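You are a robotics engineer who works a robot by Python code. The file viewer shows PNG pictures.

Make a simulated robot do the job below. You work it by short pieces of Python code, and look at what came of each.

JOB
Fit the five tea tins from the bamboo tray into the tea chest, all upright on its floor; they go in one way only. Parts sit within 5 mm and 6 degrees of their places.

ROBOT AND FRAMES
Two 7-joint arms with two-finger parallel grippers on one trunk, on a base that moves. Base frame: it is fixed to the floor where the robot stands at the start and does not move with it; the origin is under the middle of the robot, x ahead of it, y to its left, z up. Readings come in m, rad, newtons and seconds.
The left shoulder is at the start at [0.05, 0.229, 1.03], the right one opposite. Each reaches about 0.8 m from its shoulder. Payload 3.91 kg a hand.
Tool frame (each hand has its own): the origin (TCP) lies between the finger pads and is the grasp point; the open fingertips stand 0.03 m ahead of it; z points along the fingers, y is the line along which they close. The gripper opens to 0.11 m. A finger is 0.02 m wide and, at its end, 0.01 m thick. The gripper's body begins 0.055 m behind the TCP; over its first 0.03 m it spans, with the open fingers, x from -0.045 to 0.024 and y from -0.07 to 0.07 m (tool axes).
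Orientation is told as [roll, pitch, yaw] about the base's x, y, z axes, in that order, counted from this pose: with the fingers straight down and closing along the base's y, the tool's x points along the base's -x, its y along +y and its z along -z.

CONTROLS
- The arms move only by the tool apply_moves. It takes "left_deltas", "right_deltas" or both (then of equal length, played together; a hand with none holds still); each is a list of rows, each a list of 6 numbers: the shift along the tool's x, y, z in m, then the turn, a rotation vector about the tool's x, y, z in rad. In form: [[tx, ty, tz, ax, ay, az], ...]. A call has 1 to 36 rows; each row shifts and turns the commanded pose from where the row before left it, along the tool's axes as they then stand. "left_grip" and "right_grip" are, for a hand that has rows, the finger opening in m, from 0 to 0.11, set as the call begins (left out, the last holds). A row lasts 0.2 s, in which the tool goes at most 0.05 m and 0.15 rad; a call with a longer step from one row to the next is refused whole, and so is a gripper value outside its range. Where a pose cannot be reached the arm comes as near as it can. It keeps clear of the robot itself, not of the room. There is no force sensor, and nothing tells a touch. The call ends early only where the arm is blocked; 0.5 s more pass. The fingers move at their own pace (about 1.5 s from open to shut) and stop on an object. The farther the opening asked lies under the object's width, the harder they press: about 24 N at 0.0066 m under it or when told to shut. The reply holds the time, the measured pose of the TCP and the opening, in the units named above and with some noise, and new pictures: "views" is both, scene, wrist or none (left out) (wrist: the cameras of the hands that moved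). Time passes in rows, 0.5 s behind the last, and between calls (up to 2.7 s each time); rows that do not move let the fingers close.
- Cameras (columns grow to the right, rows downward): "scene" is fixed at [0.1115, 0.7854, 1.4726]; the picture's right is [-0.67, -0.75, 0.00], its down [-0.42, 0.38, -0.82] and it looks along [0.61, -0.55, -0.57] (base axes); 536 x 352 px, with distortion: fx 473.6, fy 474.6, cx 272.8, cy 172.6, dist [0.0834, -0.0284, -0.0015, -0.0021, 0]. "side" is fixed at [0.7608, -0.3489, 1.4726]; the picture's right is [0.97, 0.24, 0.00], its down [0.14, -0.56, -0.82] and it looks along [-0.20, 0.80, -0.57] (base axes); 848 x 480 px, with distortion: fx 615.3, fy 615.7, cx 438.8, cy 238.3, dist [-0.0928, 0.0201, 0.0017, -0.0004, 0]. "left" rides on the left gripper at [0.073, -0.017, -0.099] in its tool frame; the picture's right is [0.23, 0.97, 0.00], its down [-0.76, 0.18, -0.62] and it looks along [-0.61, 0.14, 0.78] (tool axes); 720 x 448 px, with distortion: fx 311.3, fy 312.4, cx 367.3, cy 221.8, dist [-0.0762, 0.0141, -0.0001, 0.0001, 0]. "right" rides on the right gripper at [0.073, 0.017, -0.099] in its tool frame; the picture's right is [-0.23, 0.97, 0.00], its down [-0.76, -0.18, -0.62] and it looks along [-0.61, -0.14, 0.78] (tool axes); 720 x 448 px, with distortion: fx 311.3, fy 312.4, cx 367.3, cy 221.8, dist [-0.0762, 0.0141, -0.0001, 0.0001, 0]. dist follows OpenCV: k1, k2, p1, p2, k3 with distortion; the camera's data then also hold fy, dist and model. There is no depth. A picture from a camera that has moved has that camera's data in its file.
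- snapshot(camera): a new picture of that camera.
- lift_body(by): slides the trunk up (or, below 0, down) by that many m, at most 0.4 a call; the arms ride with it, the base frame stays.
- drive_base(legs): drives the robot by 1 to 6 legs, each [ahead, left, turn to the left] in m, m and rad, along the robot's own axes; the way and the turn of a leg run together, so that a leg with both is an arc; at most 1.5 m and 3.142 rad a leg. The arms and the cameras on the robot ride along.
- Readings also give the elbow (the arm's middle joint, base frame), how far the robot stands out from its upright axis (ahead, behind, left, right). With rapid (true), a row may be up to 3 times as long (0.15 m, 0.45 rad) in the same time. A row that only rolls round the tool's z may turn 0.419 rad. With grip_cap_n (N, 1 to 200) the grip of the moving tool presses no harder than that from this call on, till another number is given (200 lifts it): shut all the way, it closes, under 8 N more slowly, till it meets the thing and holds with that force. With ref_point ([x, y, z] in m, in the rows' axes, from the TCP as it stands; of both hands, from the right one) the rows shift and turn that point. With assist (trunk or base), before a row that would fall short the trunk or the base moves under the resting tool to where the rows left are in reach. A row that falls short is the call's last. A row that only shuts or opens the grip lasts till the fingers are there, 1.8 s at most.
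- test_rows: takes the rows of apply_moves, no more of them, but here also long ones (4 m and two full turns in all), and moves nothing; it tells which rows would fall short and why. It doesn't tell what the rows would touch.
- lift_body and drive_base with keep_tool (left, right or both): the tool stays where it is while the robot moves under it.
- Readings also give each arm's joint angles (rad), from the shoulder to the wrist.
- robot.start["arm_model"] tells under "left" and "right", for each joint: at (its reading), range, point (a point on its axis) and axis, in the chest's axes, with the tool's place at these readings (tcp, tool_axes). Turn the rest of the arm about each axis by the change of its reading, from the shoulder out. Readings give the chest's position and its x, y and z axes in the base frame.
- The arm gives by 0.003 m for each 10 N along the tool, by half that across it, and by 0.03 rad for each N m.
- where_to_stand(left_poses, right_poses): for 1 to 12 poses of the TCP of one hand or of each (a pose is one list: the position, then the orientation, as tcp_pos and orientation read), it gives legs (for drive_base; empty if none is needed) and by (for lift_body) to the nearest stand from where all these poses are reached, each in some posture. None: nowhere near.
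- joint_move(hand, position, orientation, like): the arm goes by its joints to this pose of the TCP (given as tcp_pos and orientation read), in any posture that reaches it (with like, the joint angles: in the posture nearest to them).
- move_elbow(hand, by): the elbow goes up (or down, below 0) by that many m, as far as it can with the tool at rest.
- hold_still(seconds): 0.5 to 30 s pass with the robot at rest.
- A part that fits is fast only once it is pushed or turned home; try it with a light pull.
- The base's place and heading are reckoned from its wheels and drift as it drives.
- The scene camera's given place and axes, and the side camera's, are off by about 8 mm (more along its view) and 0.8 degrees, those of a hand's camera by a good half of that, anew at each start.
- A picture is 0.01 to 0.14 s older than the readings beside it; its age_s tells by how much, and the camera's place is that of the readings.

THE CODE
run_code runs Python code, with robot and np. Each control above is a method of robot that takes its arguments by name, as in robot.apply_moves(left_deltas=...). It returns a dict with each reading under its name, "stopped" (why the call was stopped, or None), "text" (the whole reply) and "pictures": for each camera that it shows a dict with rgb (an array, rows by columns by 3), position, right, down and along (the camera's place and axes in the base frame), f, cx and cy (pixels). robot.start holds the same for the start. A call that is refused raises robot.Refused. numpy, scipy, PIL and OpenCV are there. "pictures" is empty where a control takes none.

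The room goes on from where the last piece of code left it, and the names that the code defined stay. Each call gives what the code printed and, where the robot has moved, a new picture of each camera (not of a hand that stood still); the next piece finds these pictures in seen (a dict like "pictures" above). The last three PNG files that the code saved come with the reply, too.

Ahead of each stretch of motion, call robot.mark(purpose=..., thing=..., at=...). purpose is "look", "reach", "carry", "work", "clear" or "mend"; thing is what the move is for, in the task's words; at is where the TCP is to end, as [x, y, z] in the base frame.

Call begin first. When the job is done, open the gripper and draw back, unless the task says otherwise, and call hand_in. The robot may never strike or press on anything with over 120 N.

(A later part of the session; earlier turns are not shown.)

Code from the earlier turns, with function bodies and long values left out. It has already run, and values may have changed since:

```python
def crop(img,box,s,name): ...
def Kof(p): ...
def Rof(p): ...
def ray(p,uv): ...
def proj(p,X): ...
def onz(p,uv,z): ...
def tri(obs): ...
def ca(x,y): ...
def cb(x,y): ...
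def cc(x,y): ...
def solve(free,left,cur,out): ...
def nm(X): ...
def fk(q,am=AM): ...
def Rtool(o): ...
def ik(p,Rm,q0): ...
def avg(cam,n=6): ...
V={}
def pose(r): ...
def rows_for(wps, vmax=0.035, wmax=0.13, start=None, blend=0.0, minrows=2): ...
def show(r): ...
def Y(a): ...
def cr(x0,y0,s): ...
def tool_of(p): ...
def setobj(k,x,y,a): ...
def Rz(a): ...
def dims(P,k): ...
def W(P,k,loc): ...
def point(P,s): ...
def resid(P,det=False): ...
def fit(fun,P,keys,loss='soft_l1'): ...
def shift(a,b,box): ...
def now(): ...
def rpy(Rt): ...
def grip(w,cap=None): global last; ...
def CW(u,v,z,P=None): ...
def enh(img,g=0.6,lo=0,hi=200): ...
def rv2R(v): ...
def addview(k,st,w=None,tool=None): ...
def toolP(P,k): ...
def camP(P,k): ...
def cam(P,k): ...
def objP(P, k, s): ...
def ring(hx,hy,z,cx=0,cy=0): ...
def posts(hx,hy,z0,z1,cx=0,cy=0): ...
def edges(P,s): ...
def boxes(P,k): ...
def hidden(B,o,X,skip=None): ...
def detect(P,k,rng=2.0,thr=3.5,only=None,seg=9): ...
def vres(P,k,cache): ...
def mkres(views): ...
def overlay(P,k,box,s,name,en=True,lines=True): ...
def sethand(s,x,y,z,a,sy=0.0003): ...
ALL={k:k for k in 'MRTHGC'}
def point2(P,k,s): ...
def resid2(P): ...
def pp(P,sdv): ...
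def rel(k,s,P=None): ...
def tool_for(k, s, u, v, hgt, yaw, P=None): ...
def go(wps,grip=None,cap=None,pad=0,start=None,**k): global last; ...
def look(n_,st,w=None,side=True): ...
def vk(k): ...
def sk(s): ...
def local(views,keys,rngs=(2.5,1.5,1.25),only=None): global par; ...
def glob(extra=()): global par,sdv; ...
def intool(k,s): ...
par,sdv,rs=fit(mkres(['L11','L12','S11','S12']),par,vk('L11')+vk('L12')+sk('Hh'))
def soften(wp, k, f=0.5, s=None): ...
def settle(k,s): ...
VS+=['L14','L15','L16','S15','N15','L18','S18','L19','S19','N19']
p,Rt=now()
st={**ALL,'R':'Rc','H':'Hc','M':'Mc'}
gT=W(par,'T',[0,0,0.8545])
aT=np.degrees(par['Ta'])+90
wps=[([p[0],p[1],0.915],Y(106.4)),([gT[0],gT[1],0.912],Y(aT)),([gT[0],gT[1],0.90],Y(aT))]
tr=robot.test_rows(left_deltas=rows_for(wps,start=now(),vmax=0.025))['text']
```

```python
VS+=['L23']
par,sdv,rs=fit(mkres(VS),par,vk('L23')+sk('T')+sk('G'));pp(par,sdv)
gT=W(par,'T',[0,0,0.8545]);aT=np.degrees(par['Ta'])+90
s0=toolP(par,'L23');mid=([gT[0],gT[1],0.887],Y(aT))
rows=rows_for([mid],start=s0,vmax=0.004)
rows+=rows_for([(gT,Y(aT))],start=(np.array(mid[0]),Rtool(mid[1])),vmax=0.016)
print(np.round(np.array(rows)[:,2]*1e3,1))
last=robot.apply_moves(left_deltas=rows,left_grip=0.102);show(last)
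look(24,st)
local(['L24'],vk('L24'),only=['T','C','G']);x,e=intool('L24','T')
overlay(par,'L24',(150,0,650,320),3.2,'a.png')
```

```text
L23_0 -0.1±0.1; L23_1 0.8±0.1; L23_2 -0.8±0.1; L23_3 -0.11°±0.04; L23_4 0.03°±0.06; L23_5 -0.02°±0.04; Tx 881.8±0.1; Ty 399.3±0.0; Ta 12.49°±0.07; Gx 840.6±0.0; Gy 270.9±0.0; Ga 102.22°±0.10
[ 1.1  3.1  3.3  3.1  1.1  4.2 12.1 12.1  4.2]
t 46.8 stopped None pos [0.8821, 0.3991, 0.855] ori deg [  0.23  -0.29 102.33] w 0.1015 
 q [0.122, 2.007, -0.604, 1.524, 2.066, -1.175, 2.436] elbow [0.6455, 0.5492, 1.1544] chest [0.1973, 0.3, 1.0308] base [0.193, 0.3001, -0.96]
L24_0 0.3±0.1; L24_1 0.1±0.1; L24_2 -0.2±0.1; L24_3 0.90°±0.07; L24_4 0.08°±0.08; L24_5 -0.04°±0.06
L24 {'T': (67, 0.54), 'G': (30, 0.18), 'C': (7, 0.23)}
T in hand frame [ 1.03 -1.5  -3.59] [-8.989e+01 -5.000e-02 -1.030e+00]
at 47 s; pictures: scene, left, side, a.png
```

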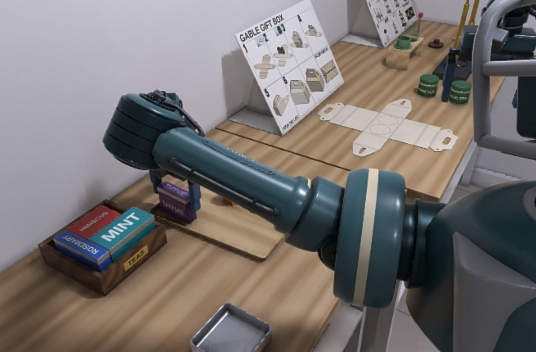

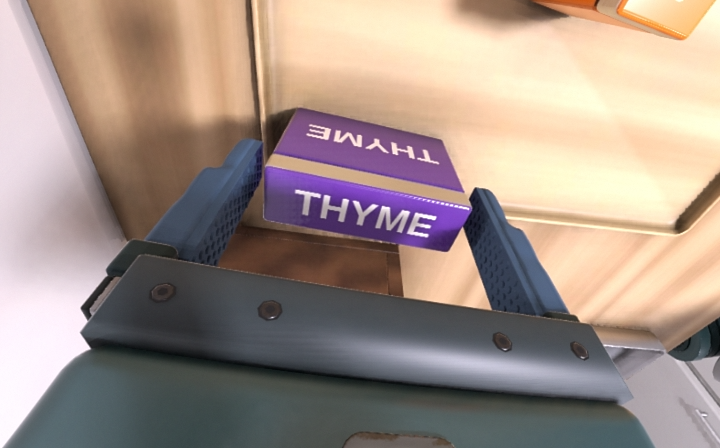

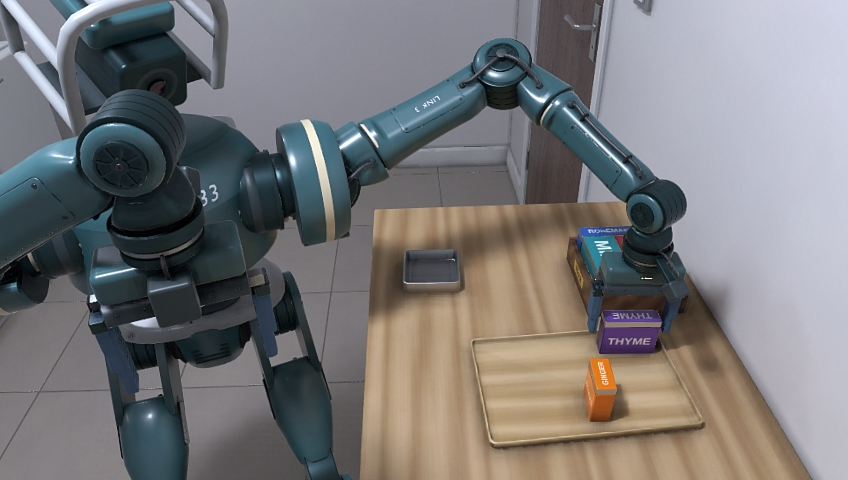

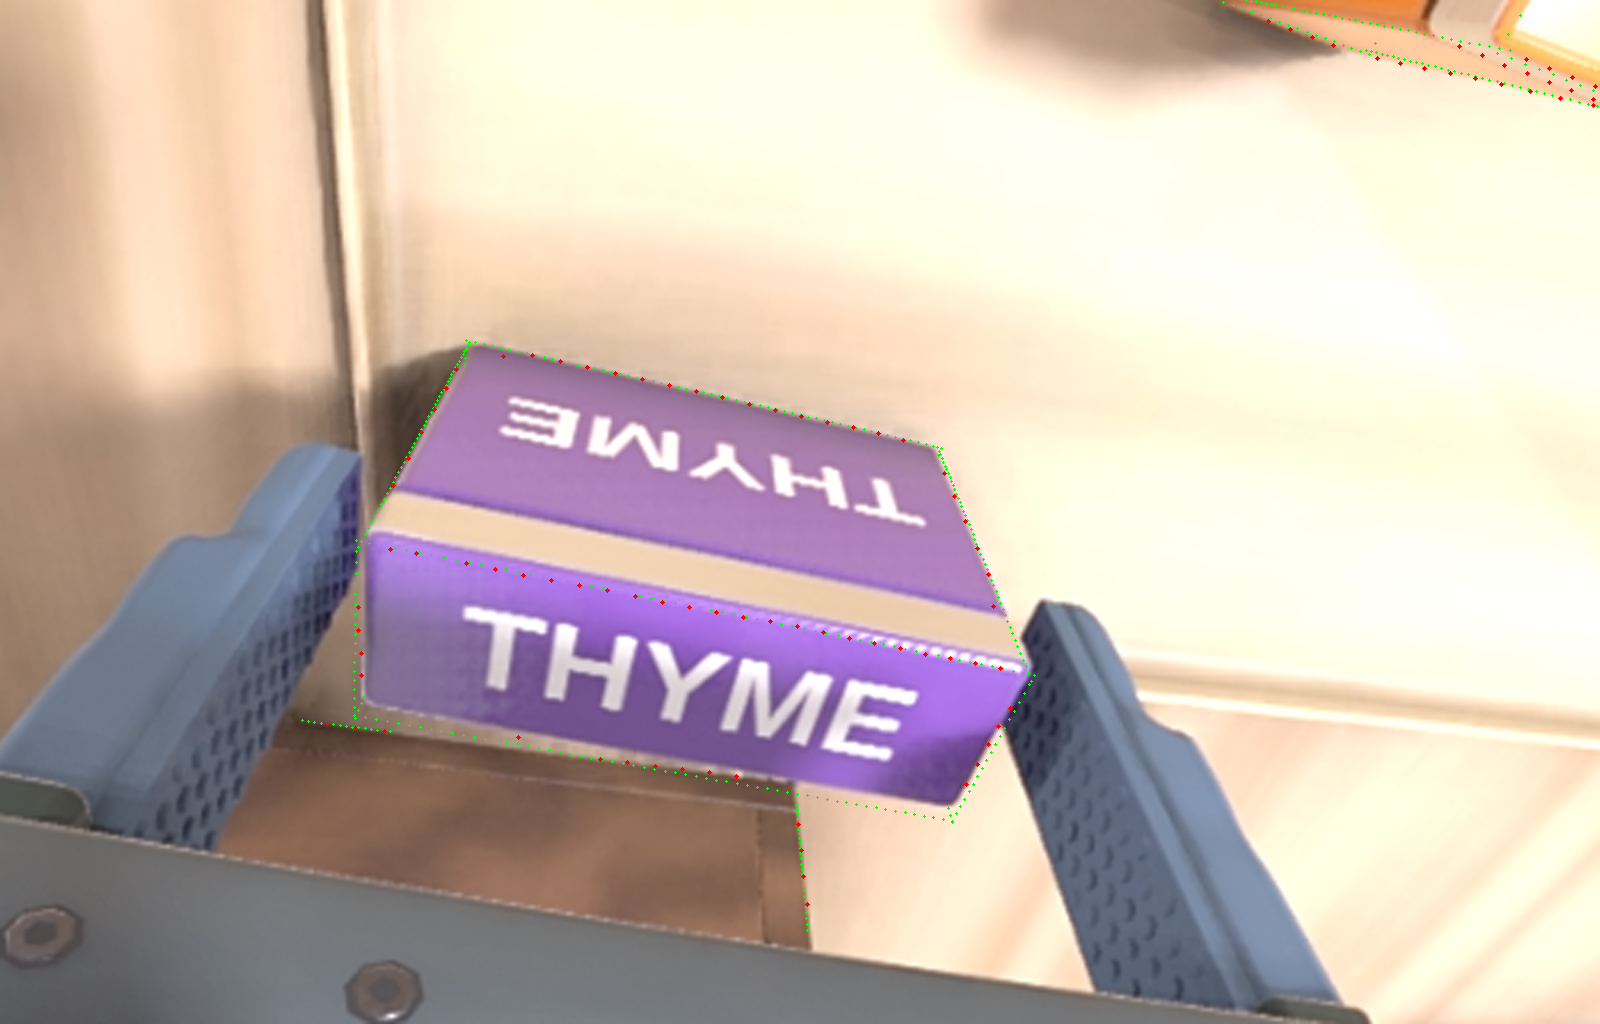

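```python
print(V['L24']['tool'][0],rpy(V['L24']['tool'][1]))
def reinit(k):
    dp=np.array(last['left_tcp_pos'])-V[k]['tool'][0]
    for i in range(6): par[f'{k}_{i}']=dp[i] if i<3 else 0.
reinit('L24')
local(['L24'],vk('L24'),rngs=(4.5,3,1.5,1.25),only=['T','C','G']);x,e=intool('L24','T')
overlay(par,'L24',(150,0,650,320),3.2,'a.png')
```

```text
[0.88024817 0.39780601 0.852827  ] [  0.16738015  -0.13844122 102.41566746]
L24_0 0.6±0.1; L24_1 1.0±0.1; L24_2 1.4±0.1; L24_3 0.00°±0.04; L24_4 0.09°±0.07; L24_5 0.10°±0.03
L24 {'T': (103, 0.15), 'G': (34, 0.21), 'C': (14, 0.19)}
T in hand frame [ 0.31 -1.07 -5.12] [-90.02  -0.26  -0.16]
at 47 s; pictures: a.png
```

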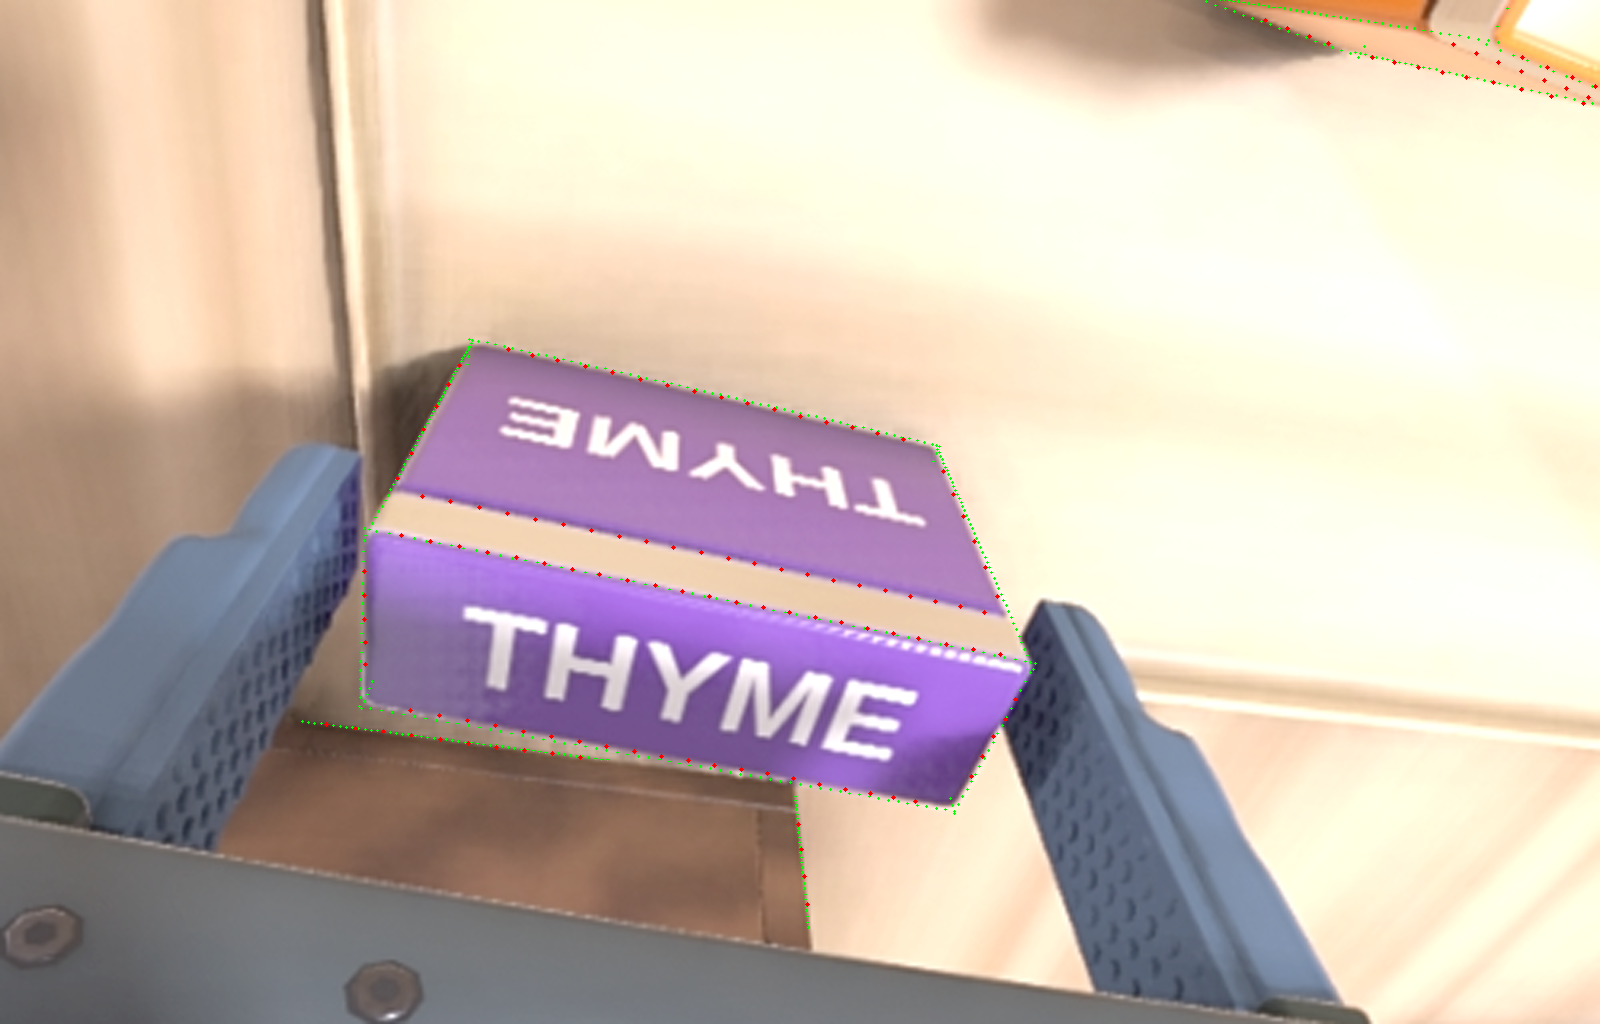

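```python
grip(0.075)
sethand('Th',x[0],0.0002,x[2],-90)
st={**ALL,'R':'Rc','H':'Hc','M':'Mc','T':'Th'}
look(25,st)
for i in range(6): par[f'L25_{i}']=par[f'L24_{i}']+((V['L24']['tool'][0]-V['L25']['tool'][0])[i] if i<3 else 0)
local(['L25'],vk('L25')+sk('Th'),only=['Th','G','C'])
robot.mark(purpose="carry",thing="thyme tea tin",at=[float(x) for x in CW(0.058,0.029,0.861)])
p,Rt=toolP(par,'L25')
hv=tool_for('L25','Th',61.5,29,48,-90);hv2=tool_for('L25','Th',63,28,86,-90)
wps=[([p[0],p[1],0.945],Y(102.4)),hv2,hv]
tr=robot.test_rows(left_deltas=rows_for(wps,start=(p,Rt),vmax=0.025,wmax=0.125))['text'];print(tr,wps)
if 'every row' in tr and last['left_width']>0.08:
    go(wps,start=(p,Rt),vmax=0.025,wmax=0.125)
    look(26,st)
    overlay(par,'L26',(130,0,630,320),3.2,'a.png');overlay(par,'S26',(550,170,730,330),8,'b.png')
```

```text
t 47.5 stopped None pos [0.8821, 0.3991, 0.8549] ori deg [  0.23  -0.29 102.33] w 0.0851 
 q [0.122, 2.007, -0.604, 1.525, 2.065, -1.175, 2.436] elbow [0.6449, 0.5512, 1.1534] chest [0.1974, 0.3, 1.0308] base [0.193, 0.3001, -0.96]
 cam-tool [0.8803 0.3978 0.8527] [  0.15  -0.13 102.42]
L25_0 0.3±0.1; L25_1 0.6±0.1; L25_2 1.1±0.1; L25_3 0.15°±0.06; L25_4 0.03°±0.08; L25_5 -0.04°±0.04; Thx 0.4±0.1; Thy -0.1±0.1; Thz -5.2±0.2; Tha -89.89°±0.11; Thr -0.07°±0.16; Thp 0.20°±0.07
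L25 {'Th': (93, 0.12), 'G': (34, 0.11), 'C': (17, 0.08)}
every row is in reach [([np.float64(0.8806072077323936), np.float64(0.3984071739041409), 0.945], [0, 0, 1.7872171540421935]), (array([0.93242194, 0.61240074, 0.94682211]), array([ 0.00120173, -0.00353729,  0.28357041])), (array([0.93070102, 0.61293779, 0.90882211]), array([ 0.00120173, -0.00353729,  0.28357041]))]
19 rows
t 51.8 stopped None pos [0.9306, 0.6144, 0.9115] ori deg [ 0.   -0.46 16.5 ] w 0.0851 
 q [0.667, 1.925, -0.998, 0.902, 1.969, -1.51, 0.302] elbow [0.6286, 0.5995, 1.1105] chest [0.1974, 0.3, 1.0308] base [0.193, 0.3001, -0.96]
 cam-tool [0.928  0.6147 0.9109] [ 0.11 -0.3  16.46] err mm [-2.7  1.8  2.1] deg [ 0.04 -0.09  0.22]
at 52 s; pictures: scene, left, side, a.png, b.png
```

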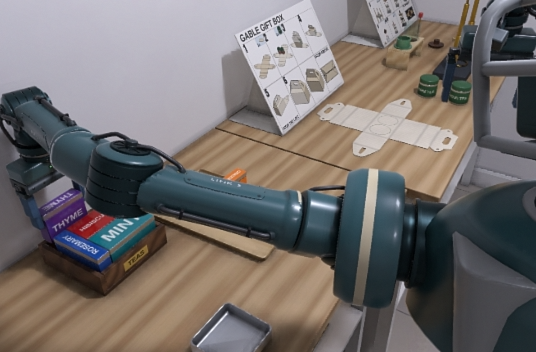

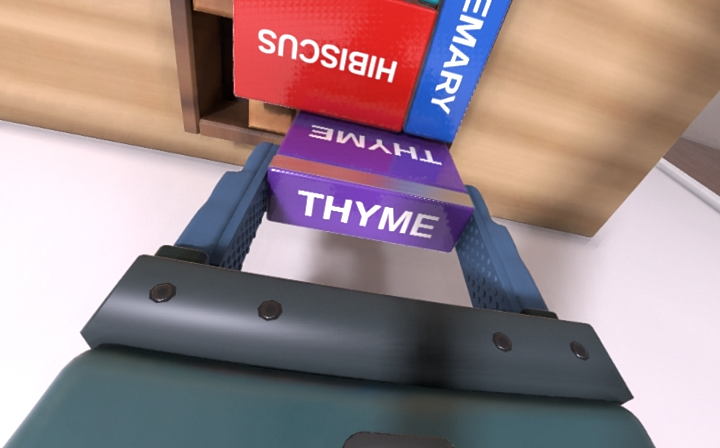

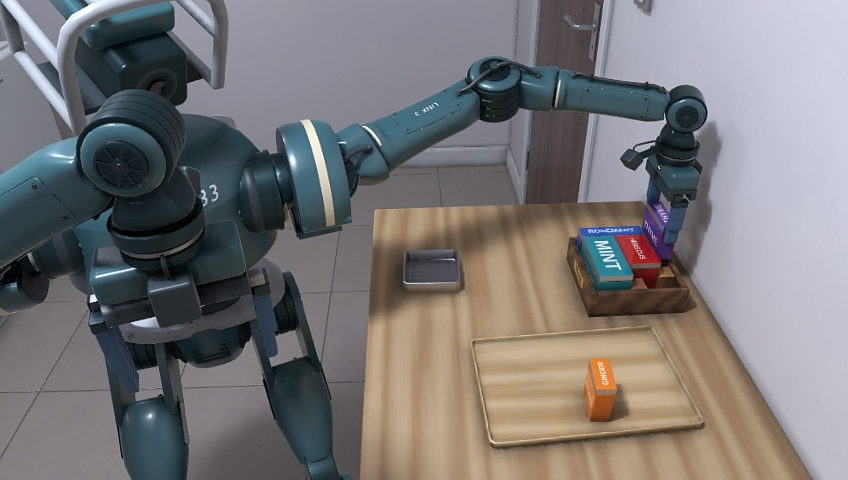

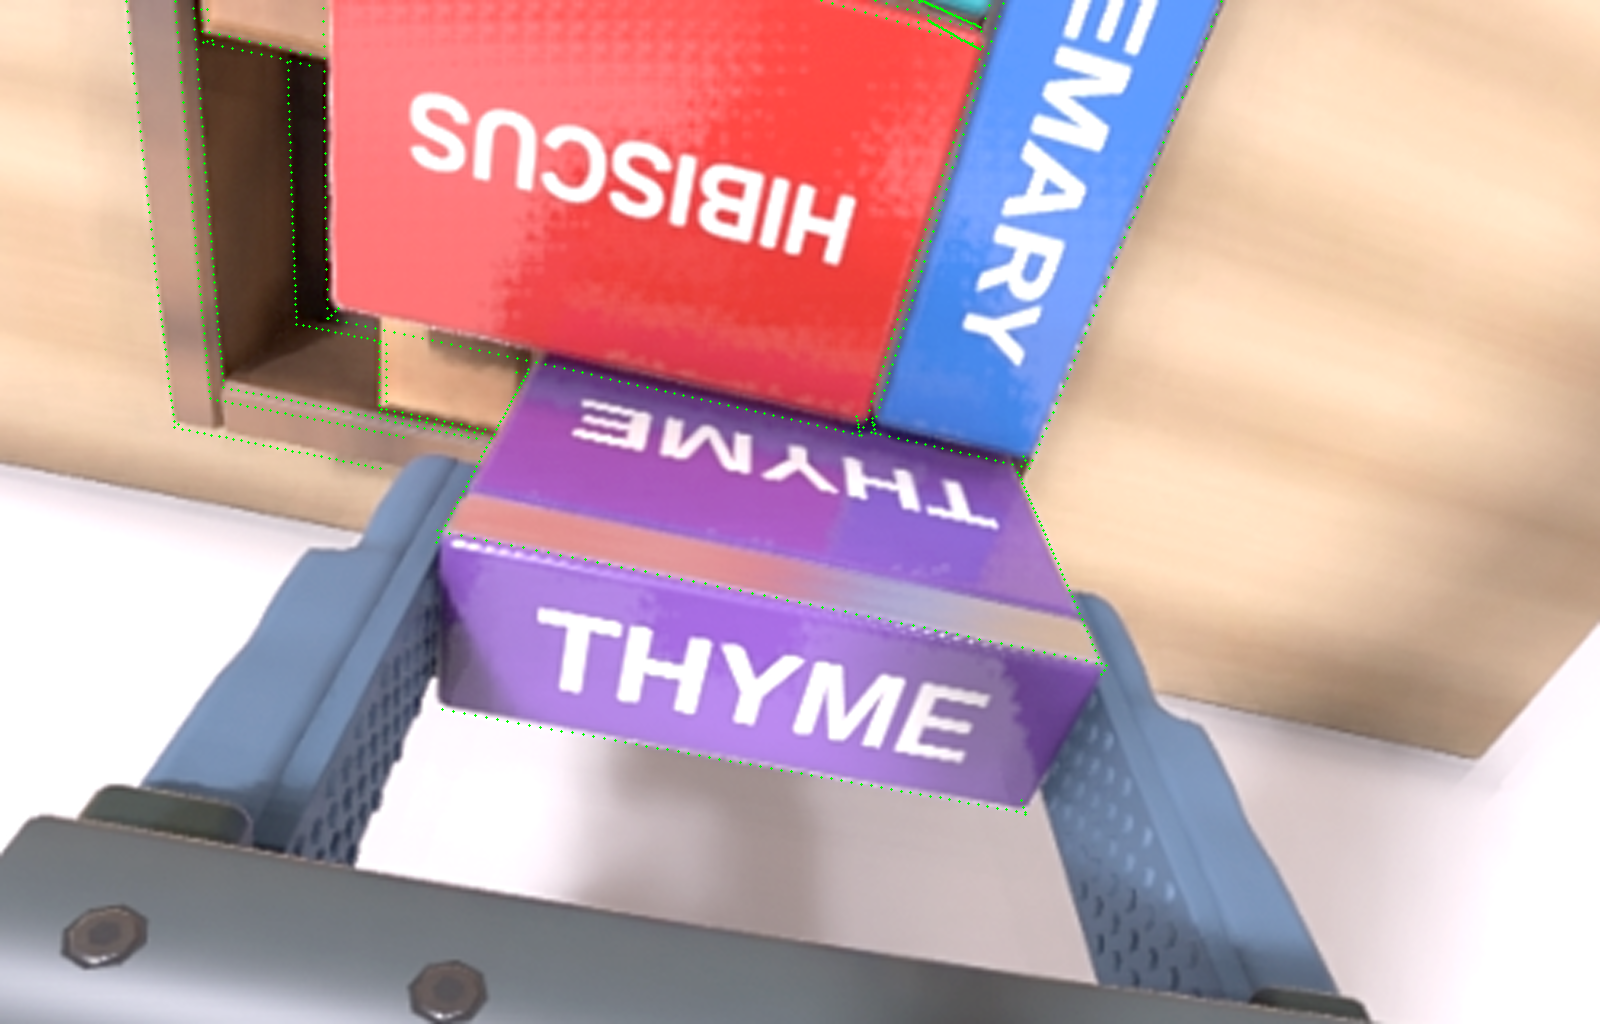

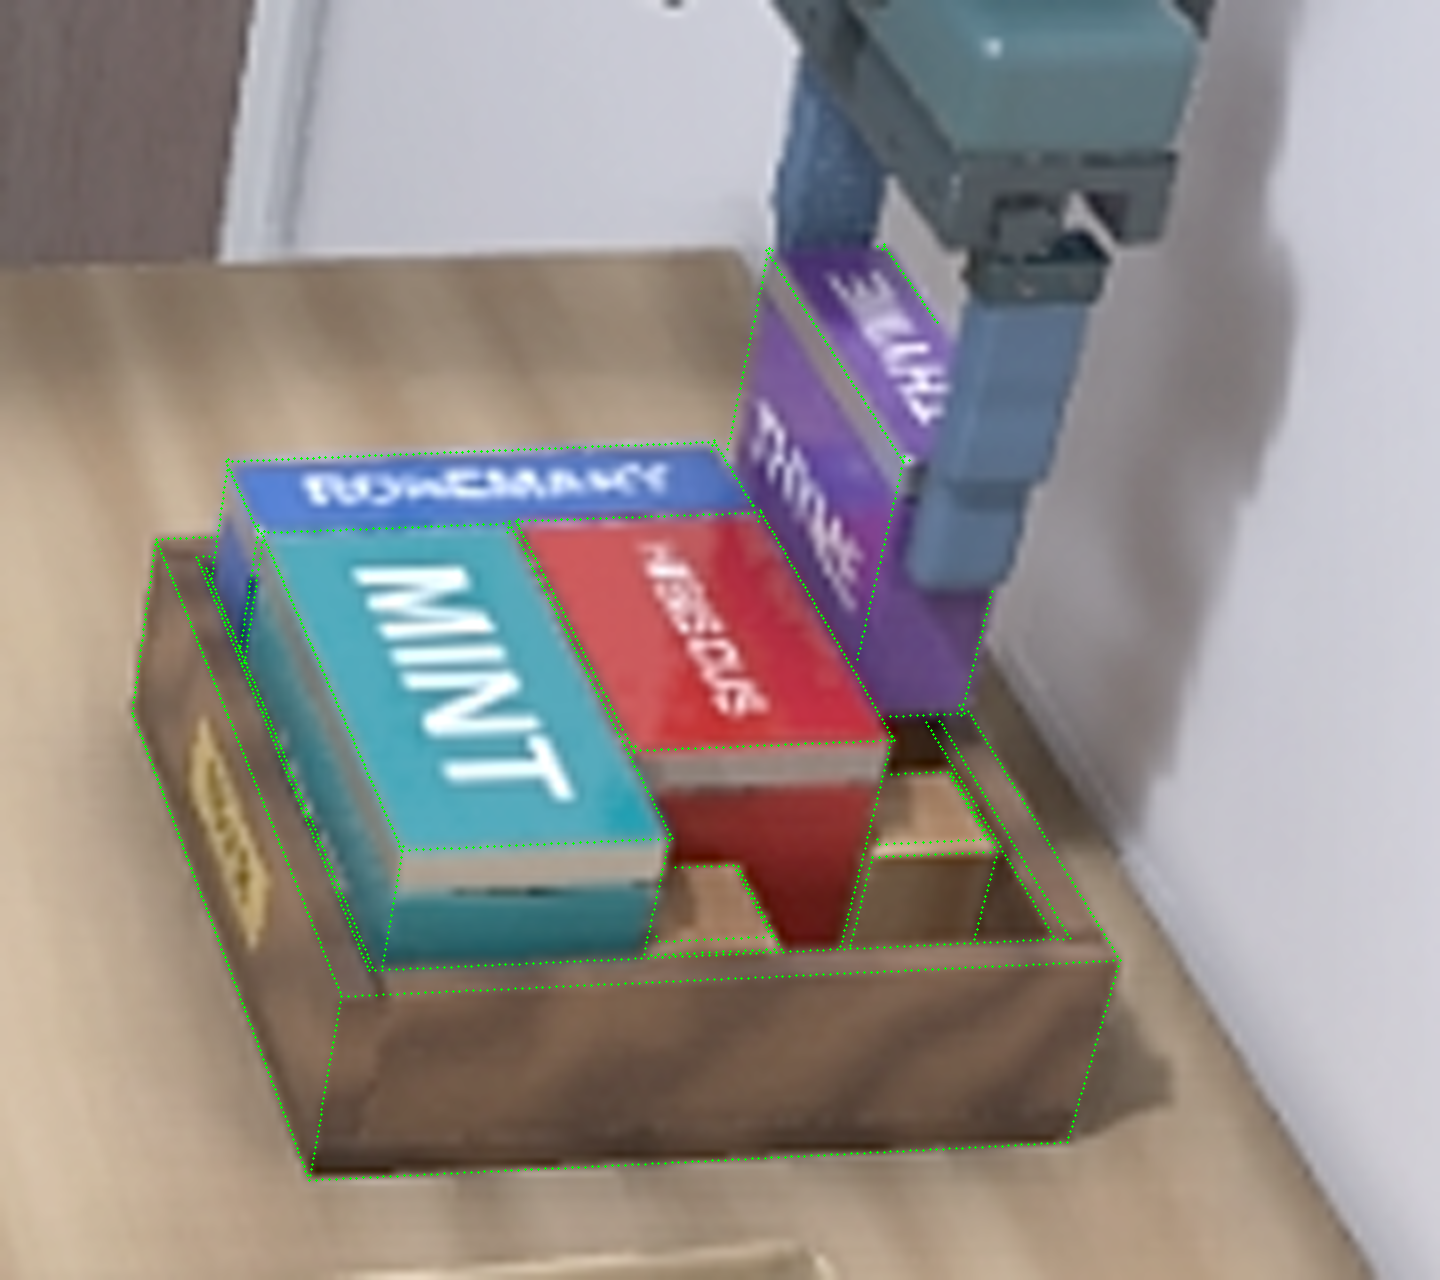

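```python
V['N26']=avg('scene');addview('N26',st,0.0851,'L26')
par['L26_0']=0.001
local(['L26'],vk('L26'),rngs=(3.5,2,1.25),only=['C','Hc','Rc'])
for k in('L26','S26','N26'): detect(par,k,rng=1.25,only=['Th'])
detect(par,'S26',rng=1.25,only=['Mc','Hc','Rc'])
par,sdv,rs=fit(mkres(['L26','S26','N26','L25']),par,vk('L26')+sk('Th')+sk('Mc'));pp(par,sdv)
rel('L26','Th');rel('L26','Mc')
overlay(par,'L26',(130,0,630,320),3.2,'a.png');overlay(par,'N26',(10,160,185,305),8,'b.png')
```

```text
L26_0 1.3±0.1; L26_1 0.2±0.1; L26_2 -0.1±0.1; L26_3 0.02°±0.06; L26_4 -0.02°±0.06; L26_5 0.07°±0.04
L26 {'Rc': (41, 0.31), 'Hc': (47, 0.23), 'C': (115, 0.13)}
L26_0 1.3±0.1; L26_1 0.2±0.1; L26_2 -0.0±0.1; L26_3 0.02°±0.06; L26_4 -0.00°±0.06; L26_5 0.07°±0.04; Thx 0.4±0.1; Thy 0.1±0.1; Thz -5.2±0.1; Tha -89.96°±0.09; Thr -0.12°±0.14; Thp 0.25°±0.06; Mcx 842.6±0.2; Mcy 542.1±0.3; Mca 106.37°±0.36
Th: bottom u 60.84 v 31.49 above floor 50.05 | top u 60.77 v 31.47 | yaw -89.78 lean u -0.05 v -0.01
Mc: bottom u -43.39 v -14.08 above floor 0.00 | top u -43.39 v -14.08 | yaw 90.01 lean u 0.00 v 0.00
at 52 s; pictures: a.png, b.png
```

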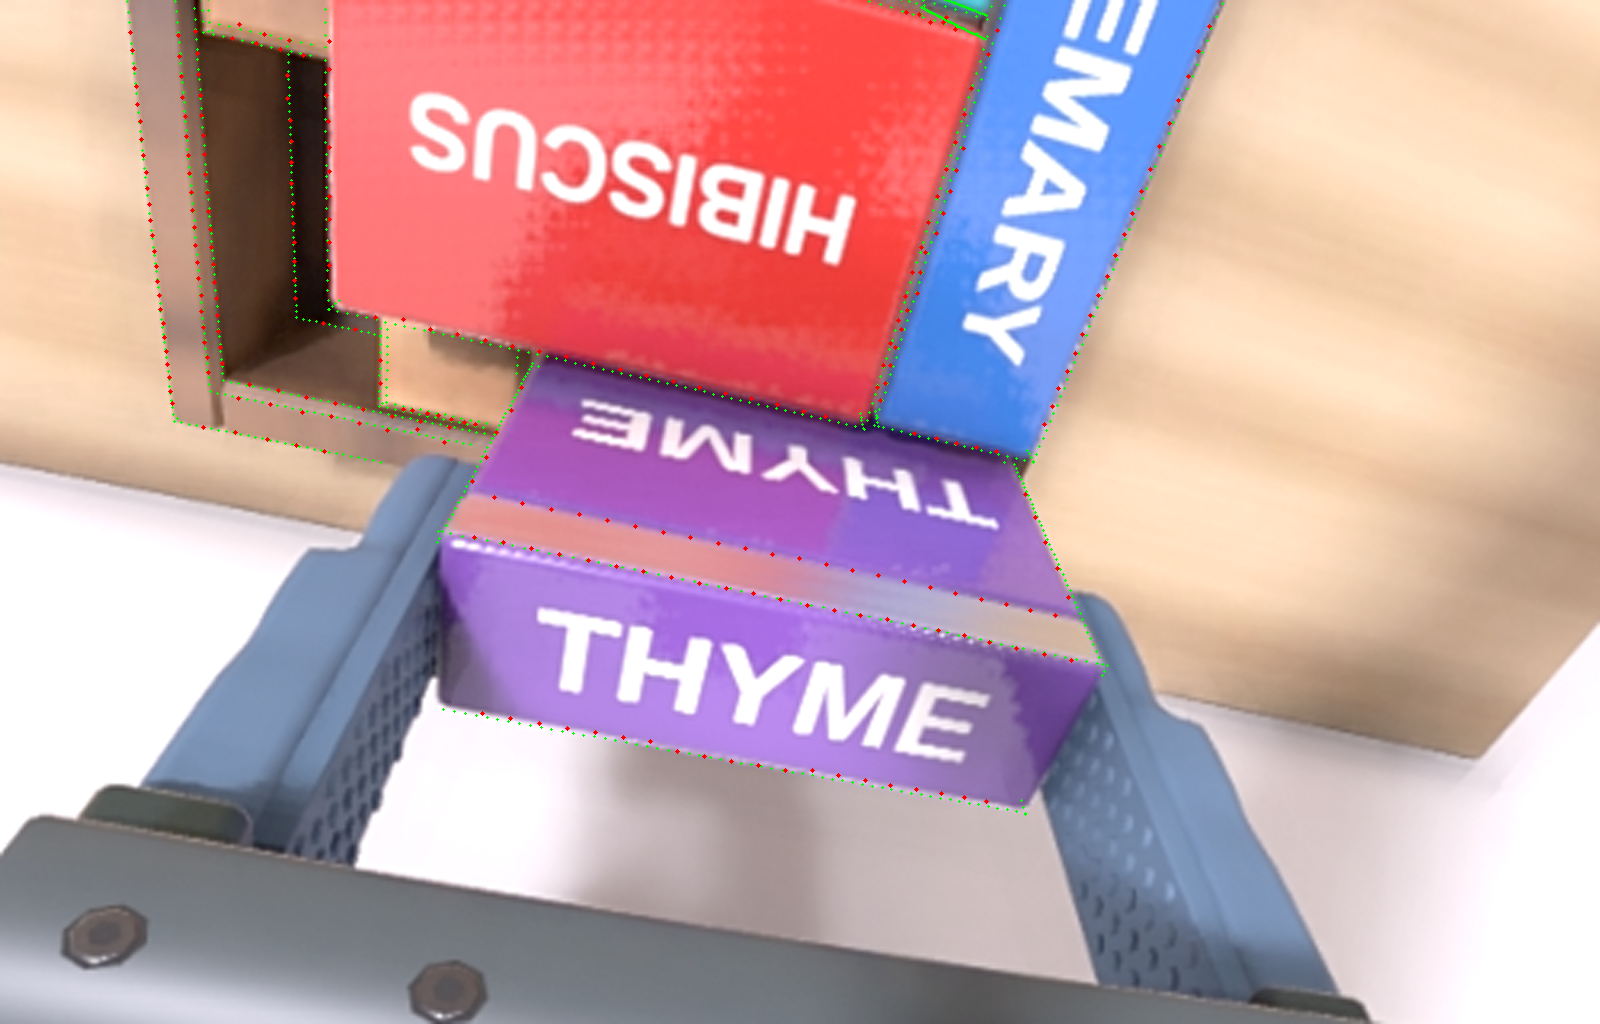

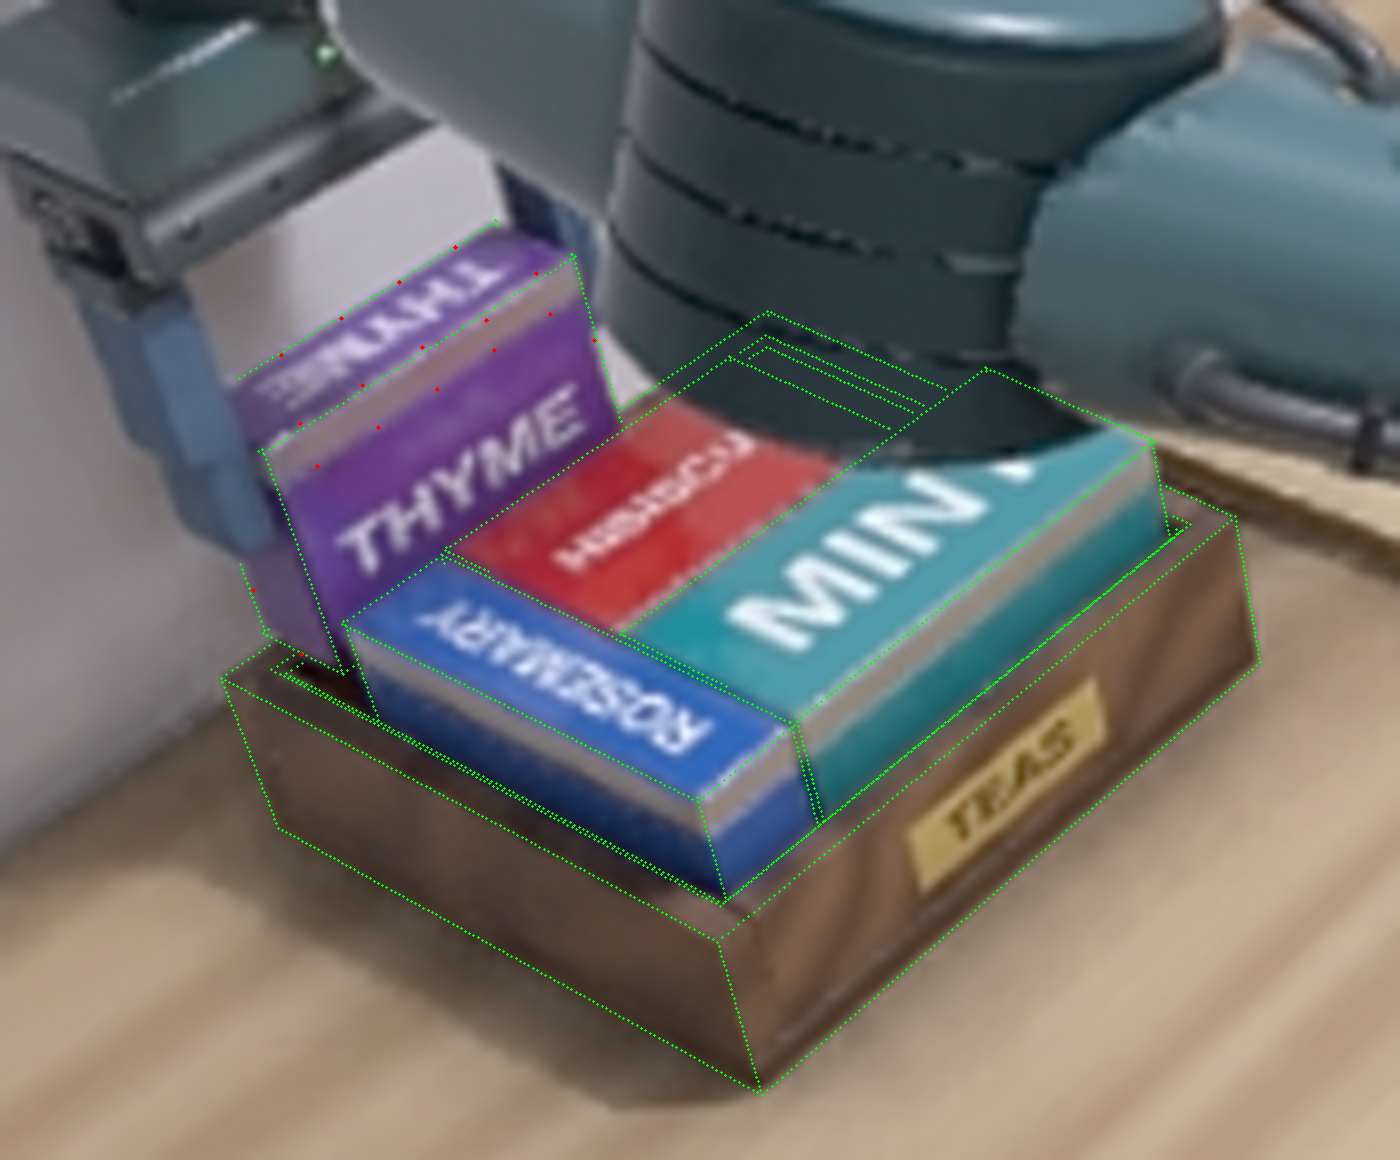

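```python
go([soften(tool_for('L26','Th',57.9,28.8,46,-90),'L26',0,'Th'),soften(tool_for('L26','Th',57.9,28.8,28,-90),'L26',0,'Th')],start=toolP(par,'L26'),vmax=0.006)
look(27,st)
print(shift(V['L27'],V['L26'],(290,185,445,240)))
def relook(k,prev,only):
    for i in range(6): par[f'{k}_{i}']=0.5*par[f'{prev}_{i}']
    local([k],vk(k),rngs=(3.5,2,1.25),only=only)
relook('L27','L26',['C','Hc','Rc']);rel('L27','Th')
overlay(par,'L27',(90,0,590,320),3.2,'a.png');overlay(par,'S27',(550,170,730,330),8,'b.png')
```

```text
6 rows
t 53.2 stopped None pos [0.9274, 0.6106, 0.8874] ori deg [ 0.06 -0.46 16.5 ] w 0.0851 
 q [0.703, 1.923, -1.089, 0.955, 1.991, -1.443, 0.325] elbow [0.6278, 0.6016, 1.1032] chest [0.1975, 0.3, 1.0308] base [0.193, 0.3001, -0.96]
 cam-tool [0.9262 0.6111 0.8869] [-0.03 -0.29 16.53] err mm [-1.  -0.5 -2. ] deg [-0.16  0.01 -0.  ]
((0.016467591541172055, -0.010730122650222995), 0.9966778359313806)
L27_0 1.0±0.1; L27_1 -0.1±0.1; L27_2 0.5±0.1; L27_3 0.10°±0.05; L27_4 0.21°±0.06; L27_5 -0.06°±0.04
L27 {'Rc': (54, 0.28), 'Hc': (64, 0.32), 'C': (128, 0.14)}
Th: bottom u 57.56 v 28.26 above floor 26.53 | top u 57.72 v 28.26 | yaw -89.85 lean u 0.13 v -0.00
at 53 s; pictures: scene, left, side, a.png, b.png
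```

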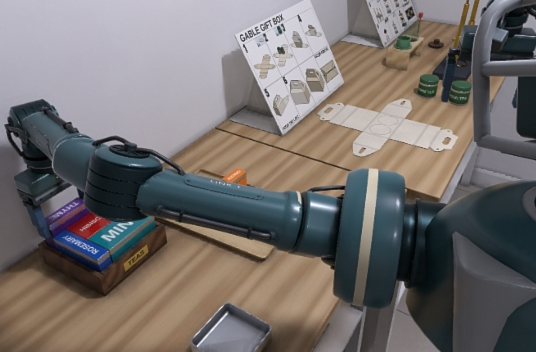

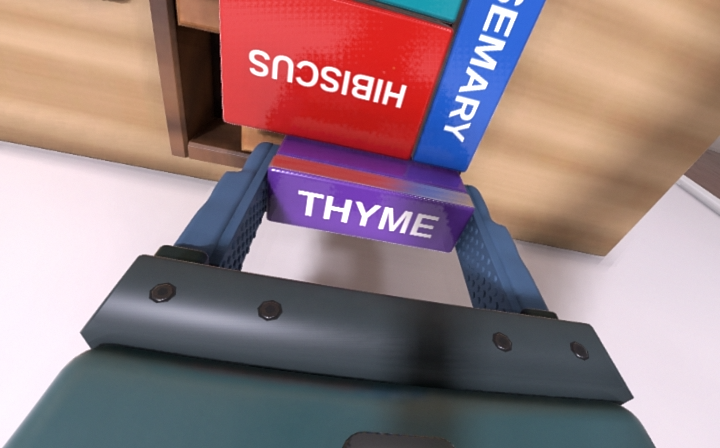

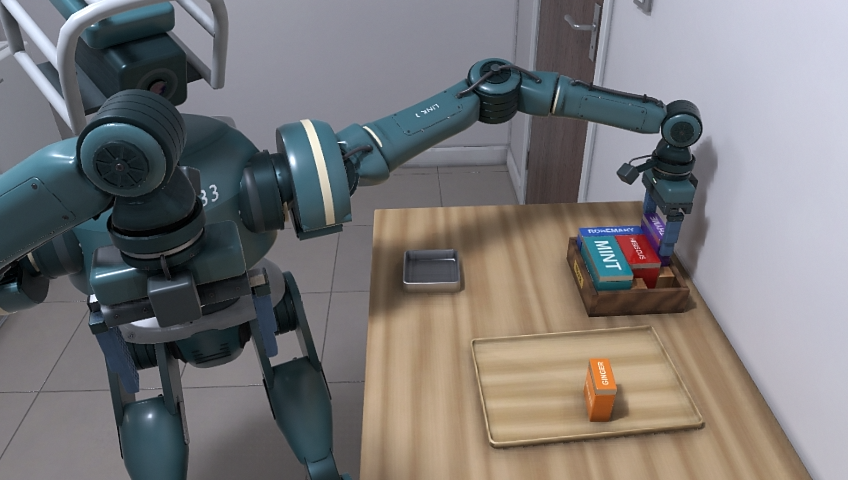

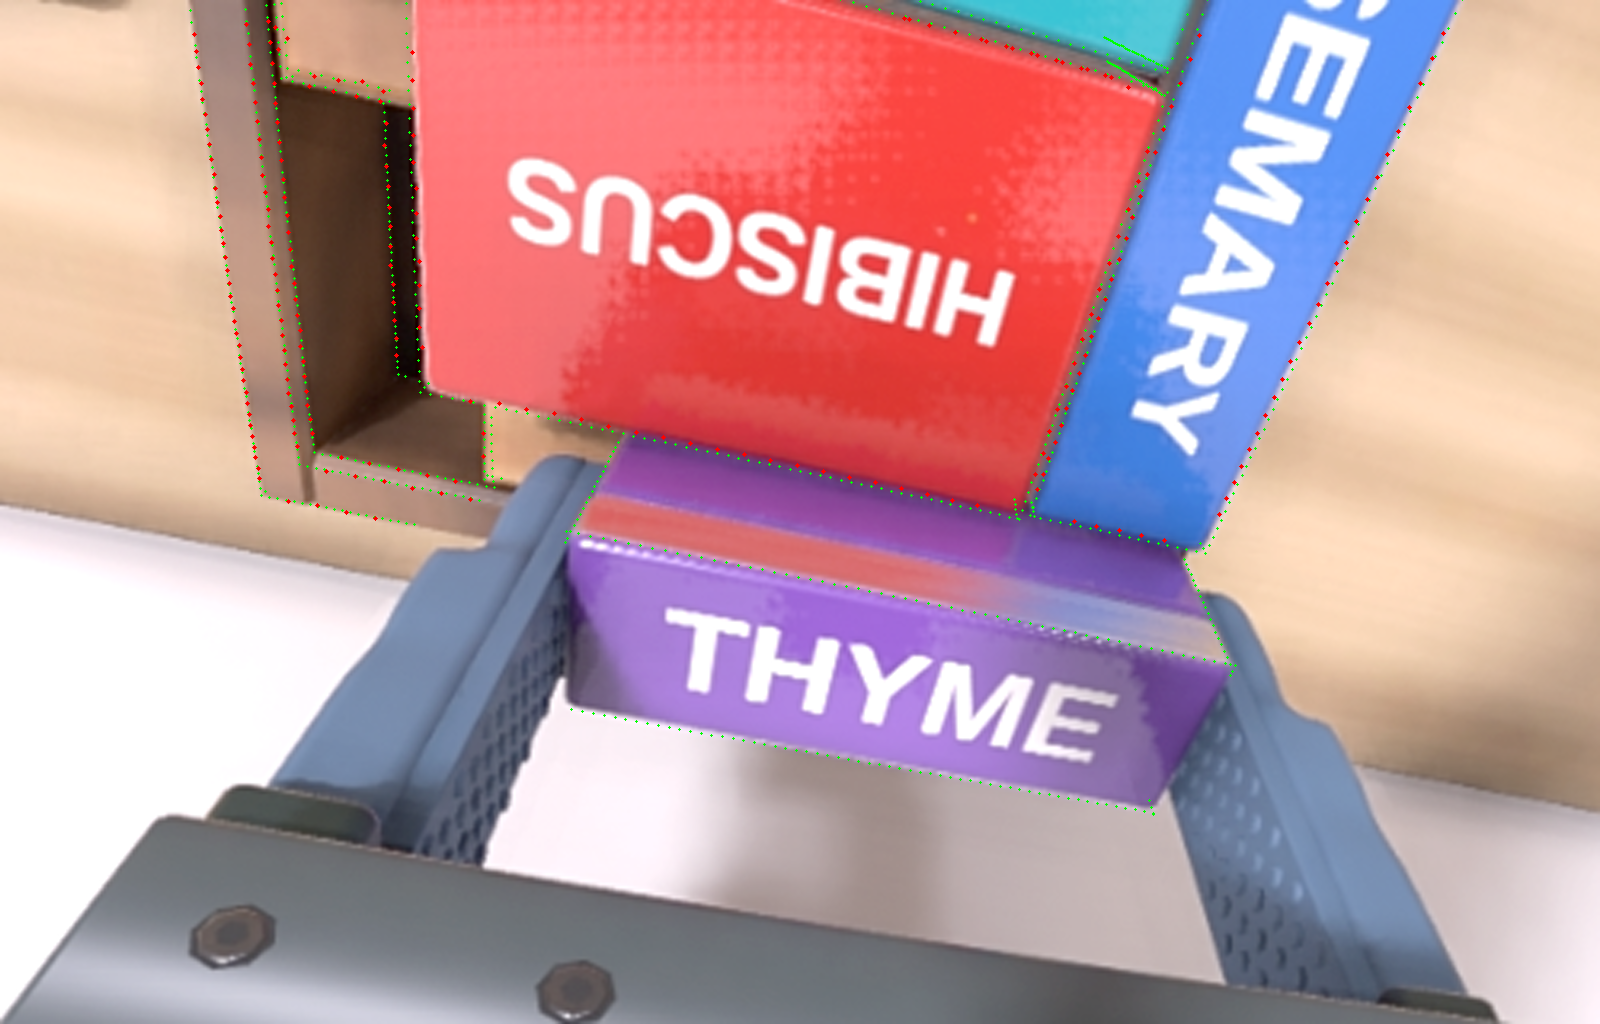

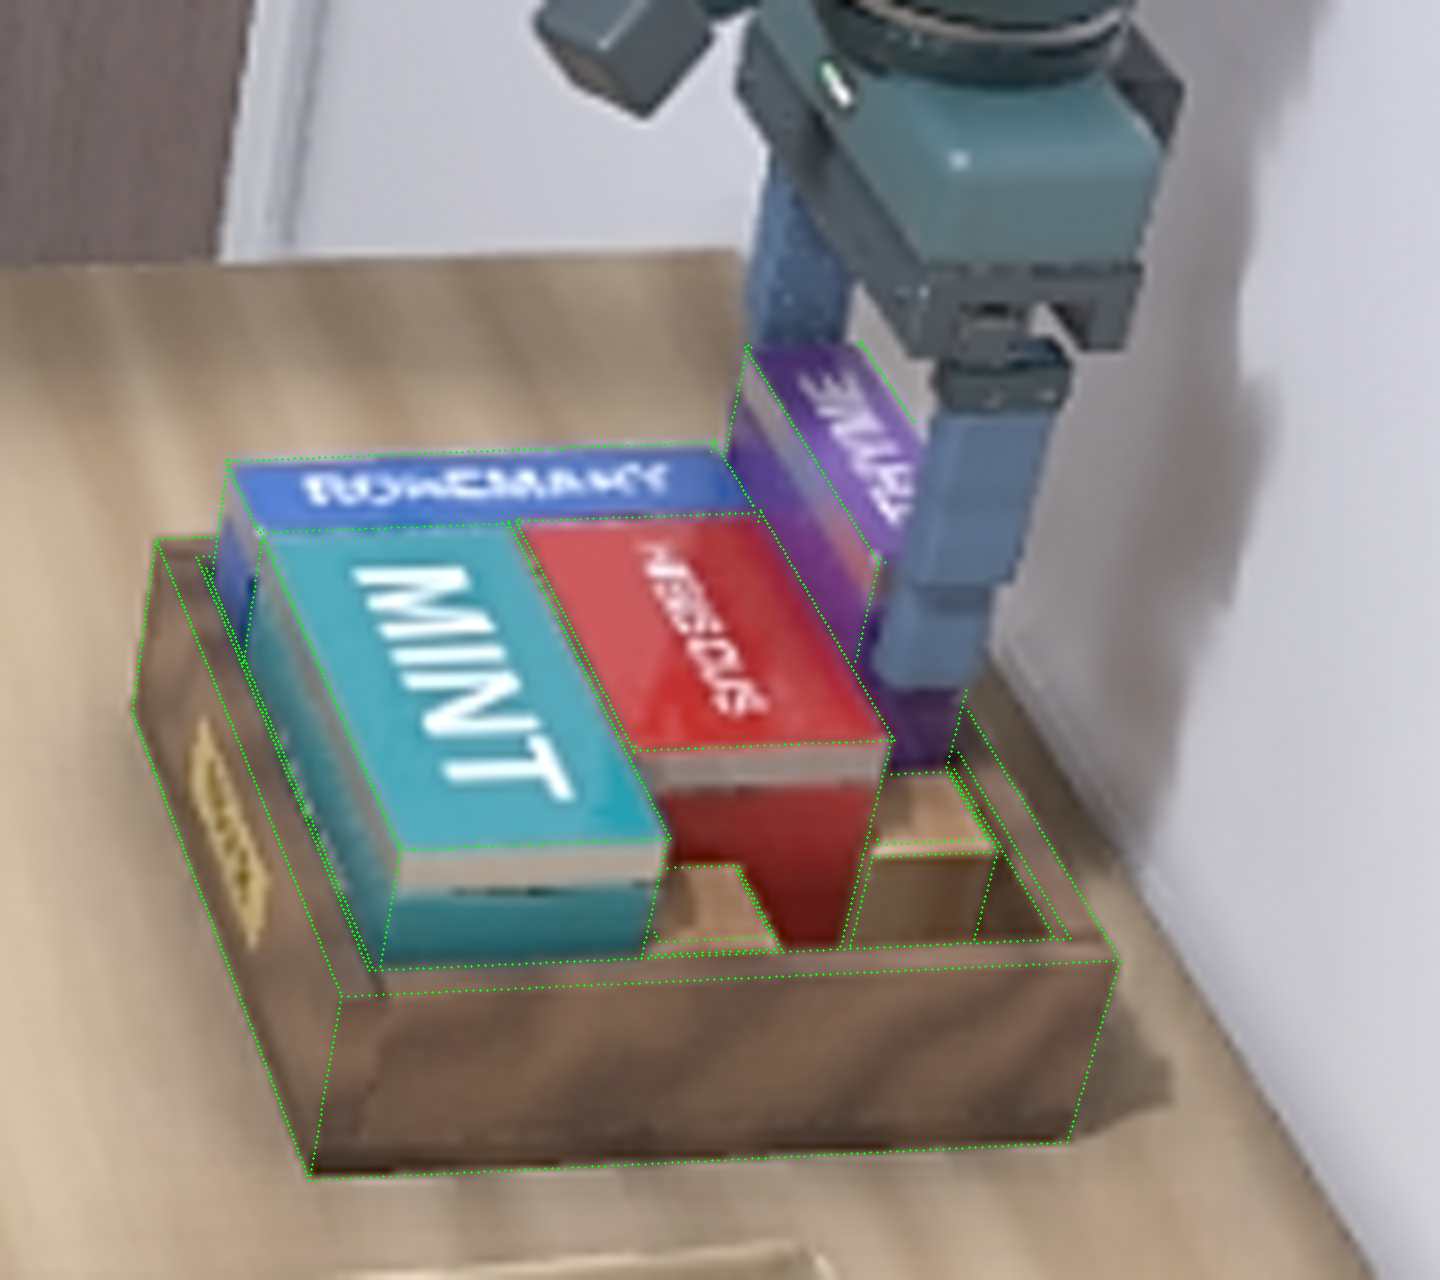

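```python
go([soften(tool_for('L27','Th',58.0,28.8,-0.3,-90),'L27',0,'Th')],start=toolP(par,'L27'),vmax=0.008)
look(28,st)
print(shift(V['L28'],V['L26'],(290,185,445,240)))
relook('L28','L27',['C','Hc','Rc']);rel('L28','Th')
overlay(par,'L28',(90,0,590,320),3.2,'a.png');overlay(par,'S28',(550,170,730,330),8,'b.png')
```

```text
5 rows
t 54.7 stopped None pos [0.9285, 0.6114, 0.8606] ori deg [ 0.06 -0.46 16.5 ] w 0.0851 
 q [0.728, 1.899, -1.175, 0.958, 2.014, -1.379, 0.318] elbow [0.6299, 0.6036, 1.1008] chest [0.1974, 0.3, 1.0308] base [0.193, 0.3001, -0.96]
 cam-tool [0.9279 0.6125 0.8594] [-0.06 -0.23 16.5 ] err mm [ 0.4  0.8 -1.1] deg [-0.18 -0.11  0.03]
((-0.006133990022334501, -0.0037268244441044374), 0.9592236400643984)
L28_0 -0.1±0.0; L28_1 -0.2±0.0; L28_2 1.2±0.1; L28_3 0.26°±0.05; L28_4 0.10°±0.05; L28_5 0.13°±0.03
L28 {'Rc': (74, 0.25), 'Hc': (73, 0.37), 'C': (116, 0.1)}
Th: bottom u 58.52 v 29.45 above floor -0.25 | top u 58.56 v 29.33 | yaw -89.68 lean u 0.04 v -0.10
at 55 s; pictures: scene, left, side, a.png, b.png
```

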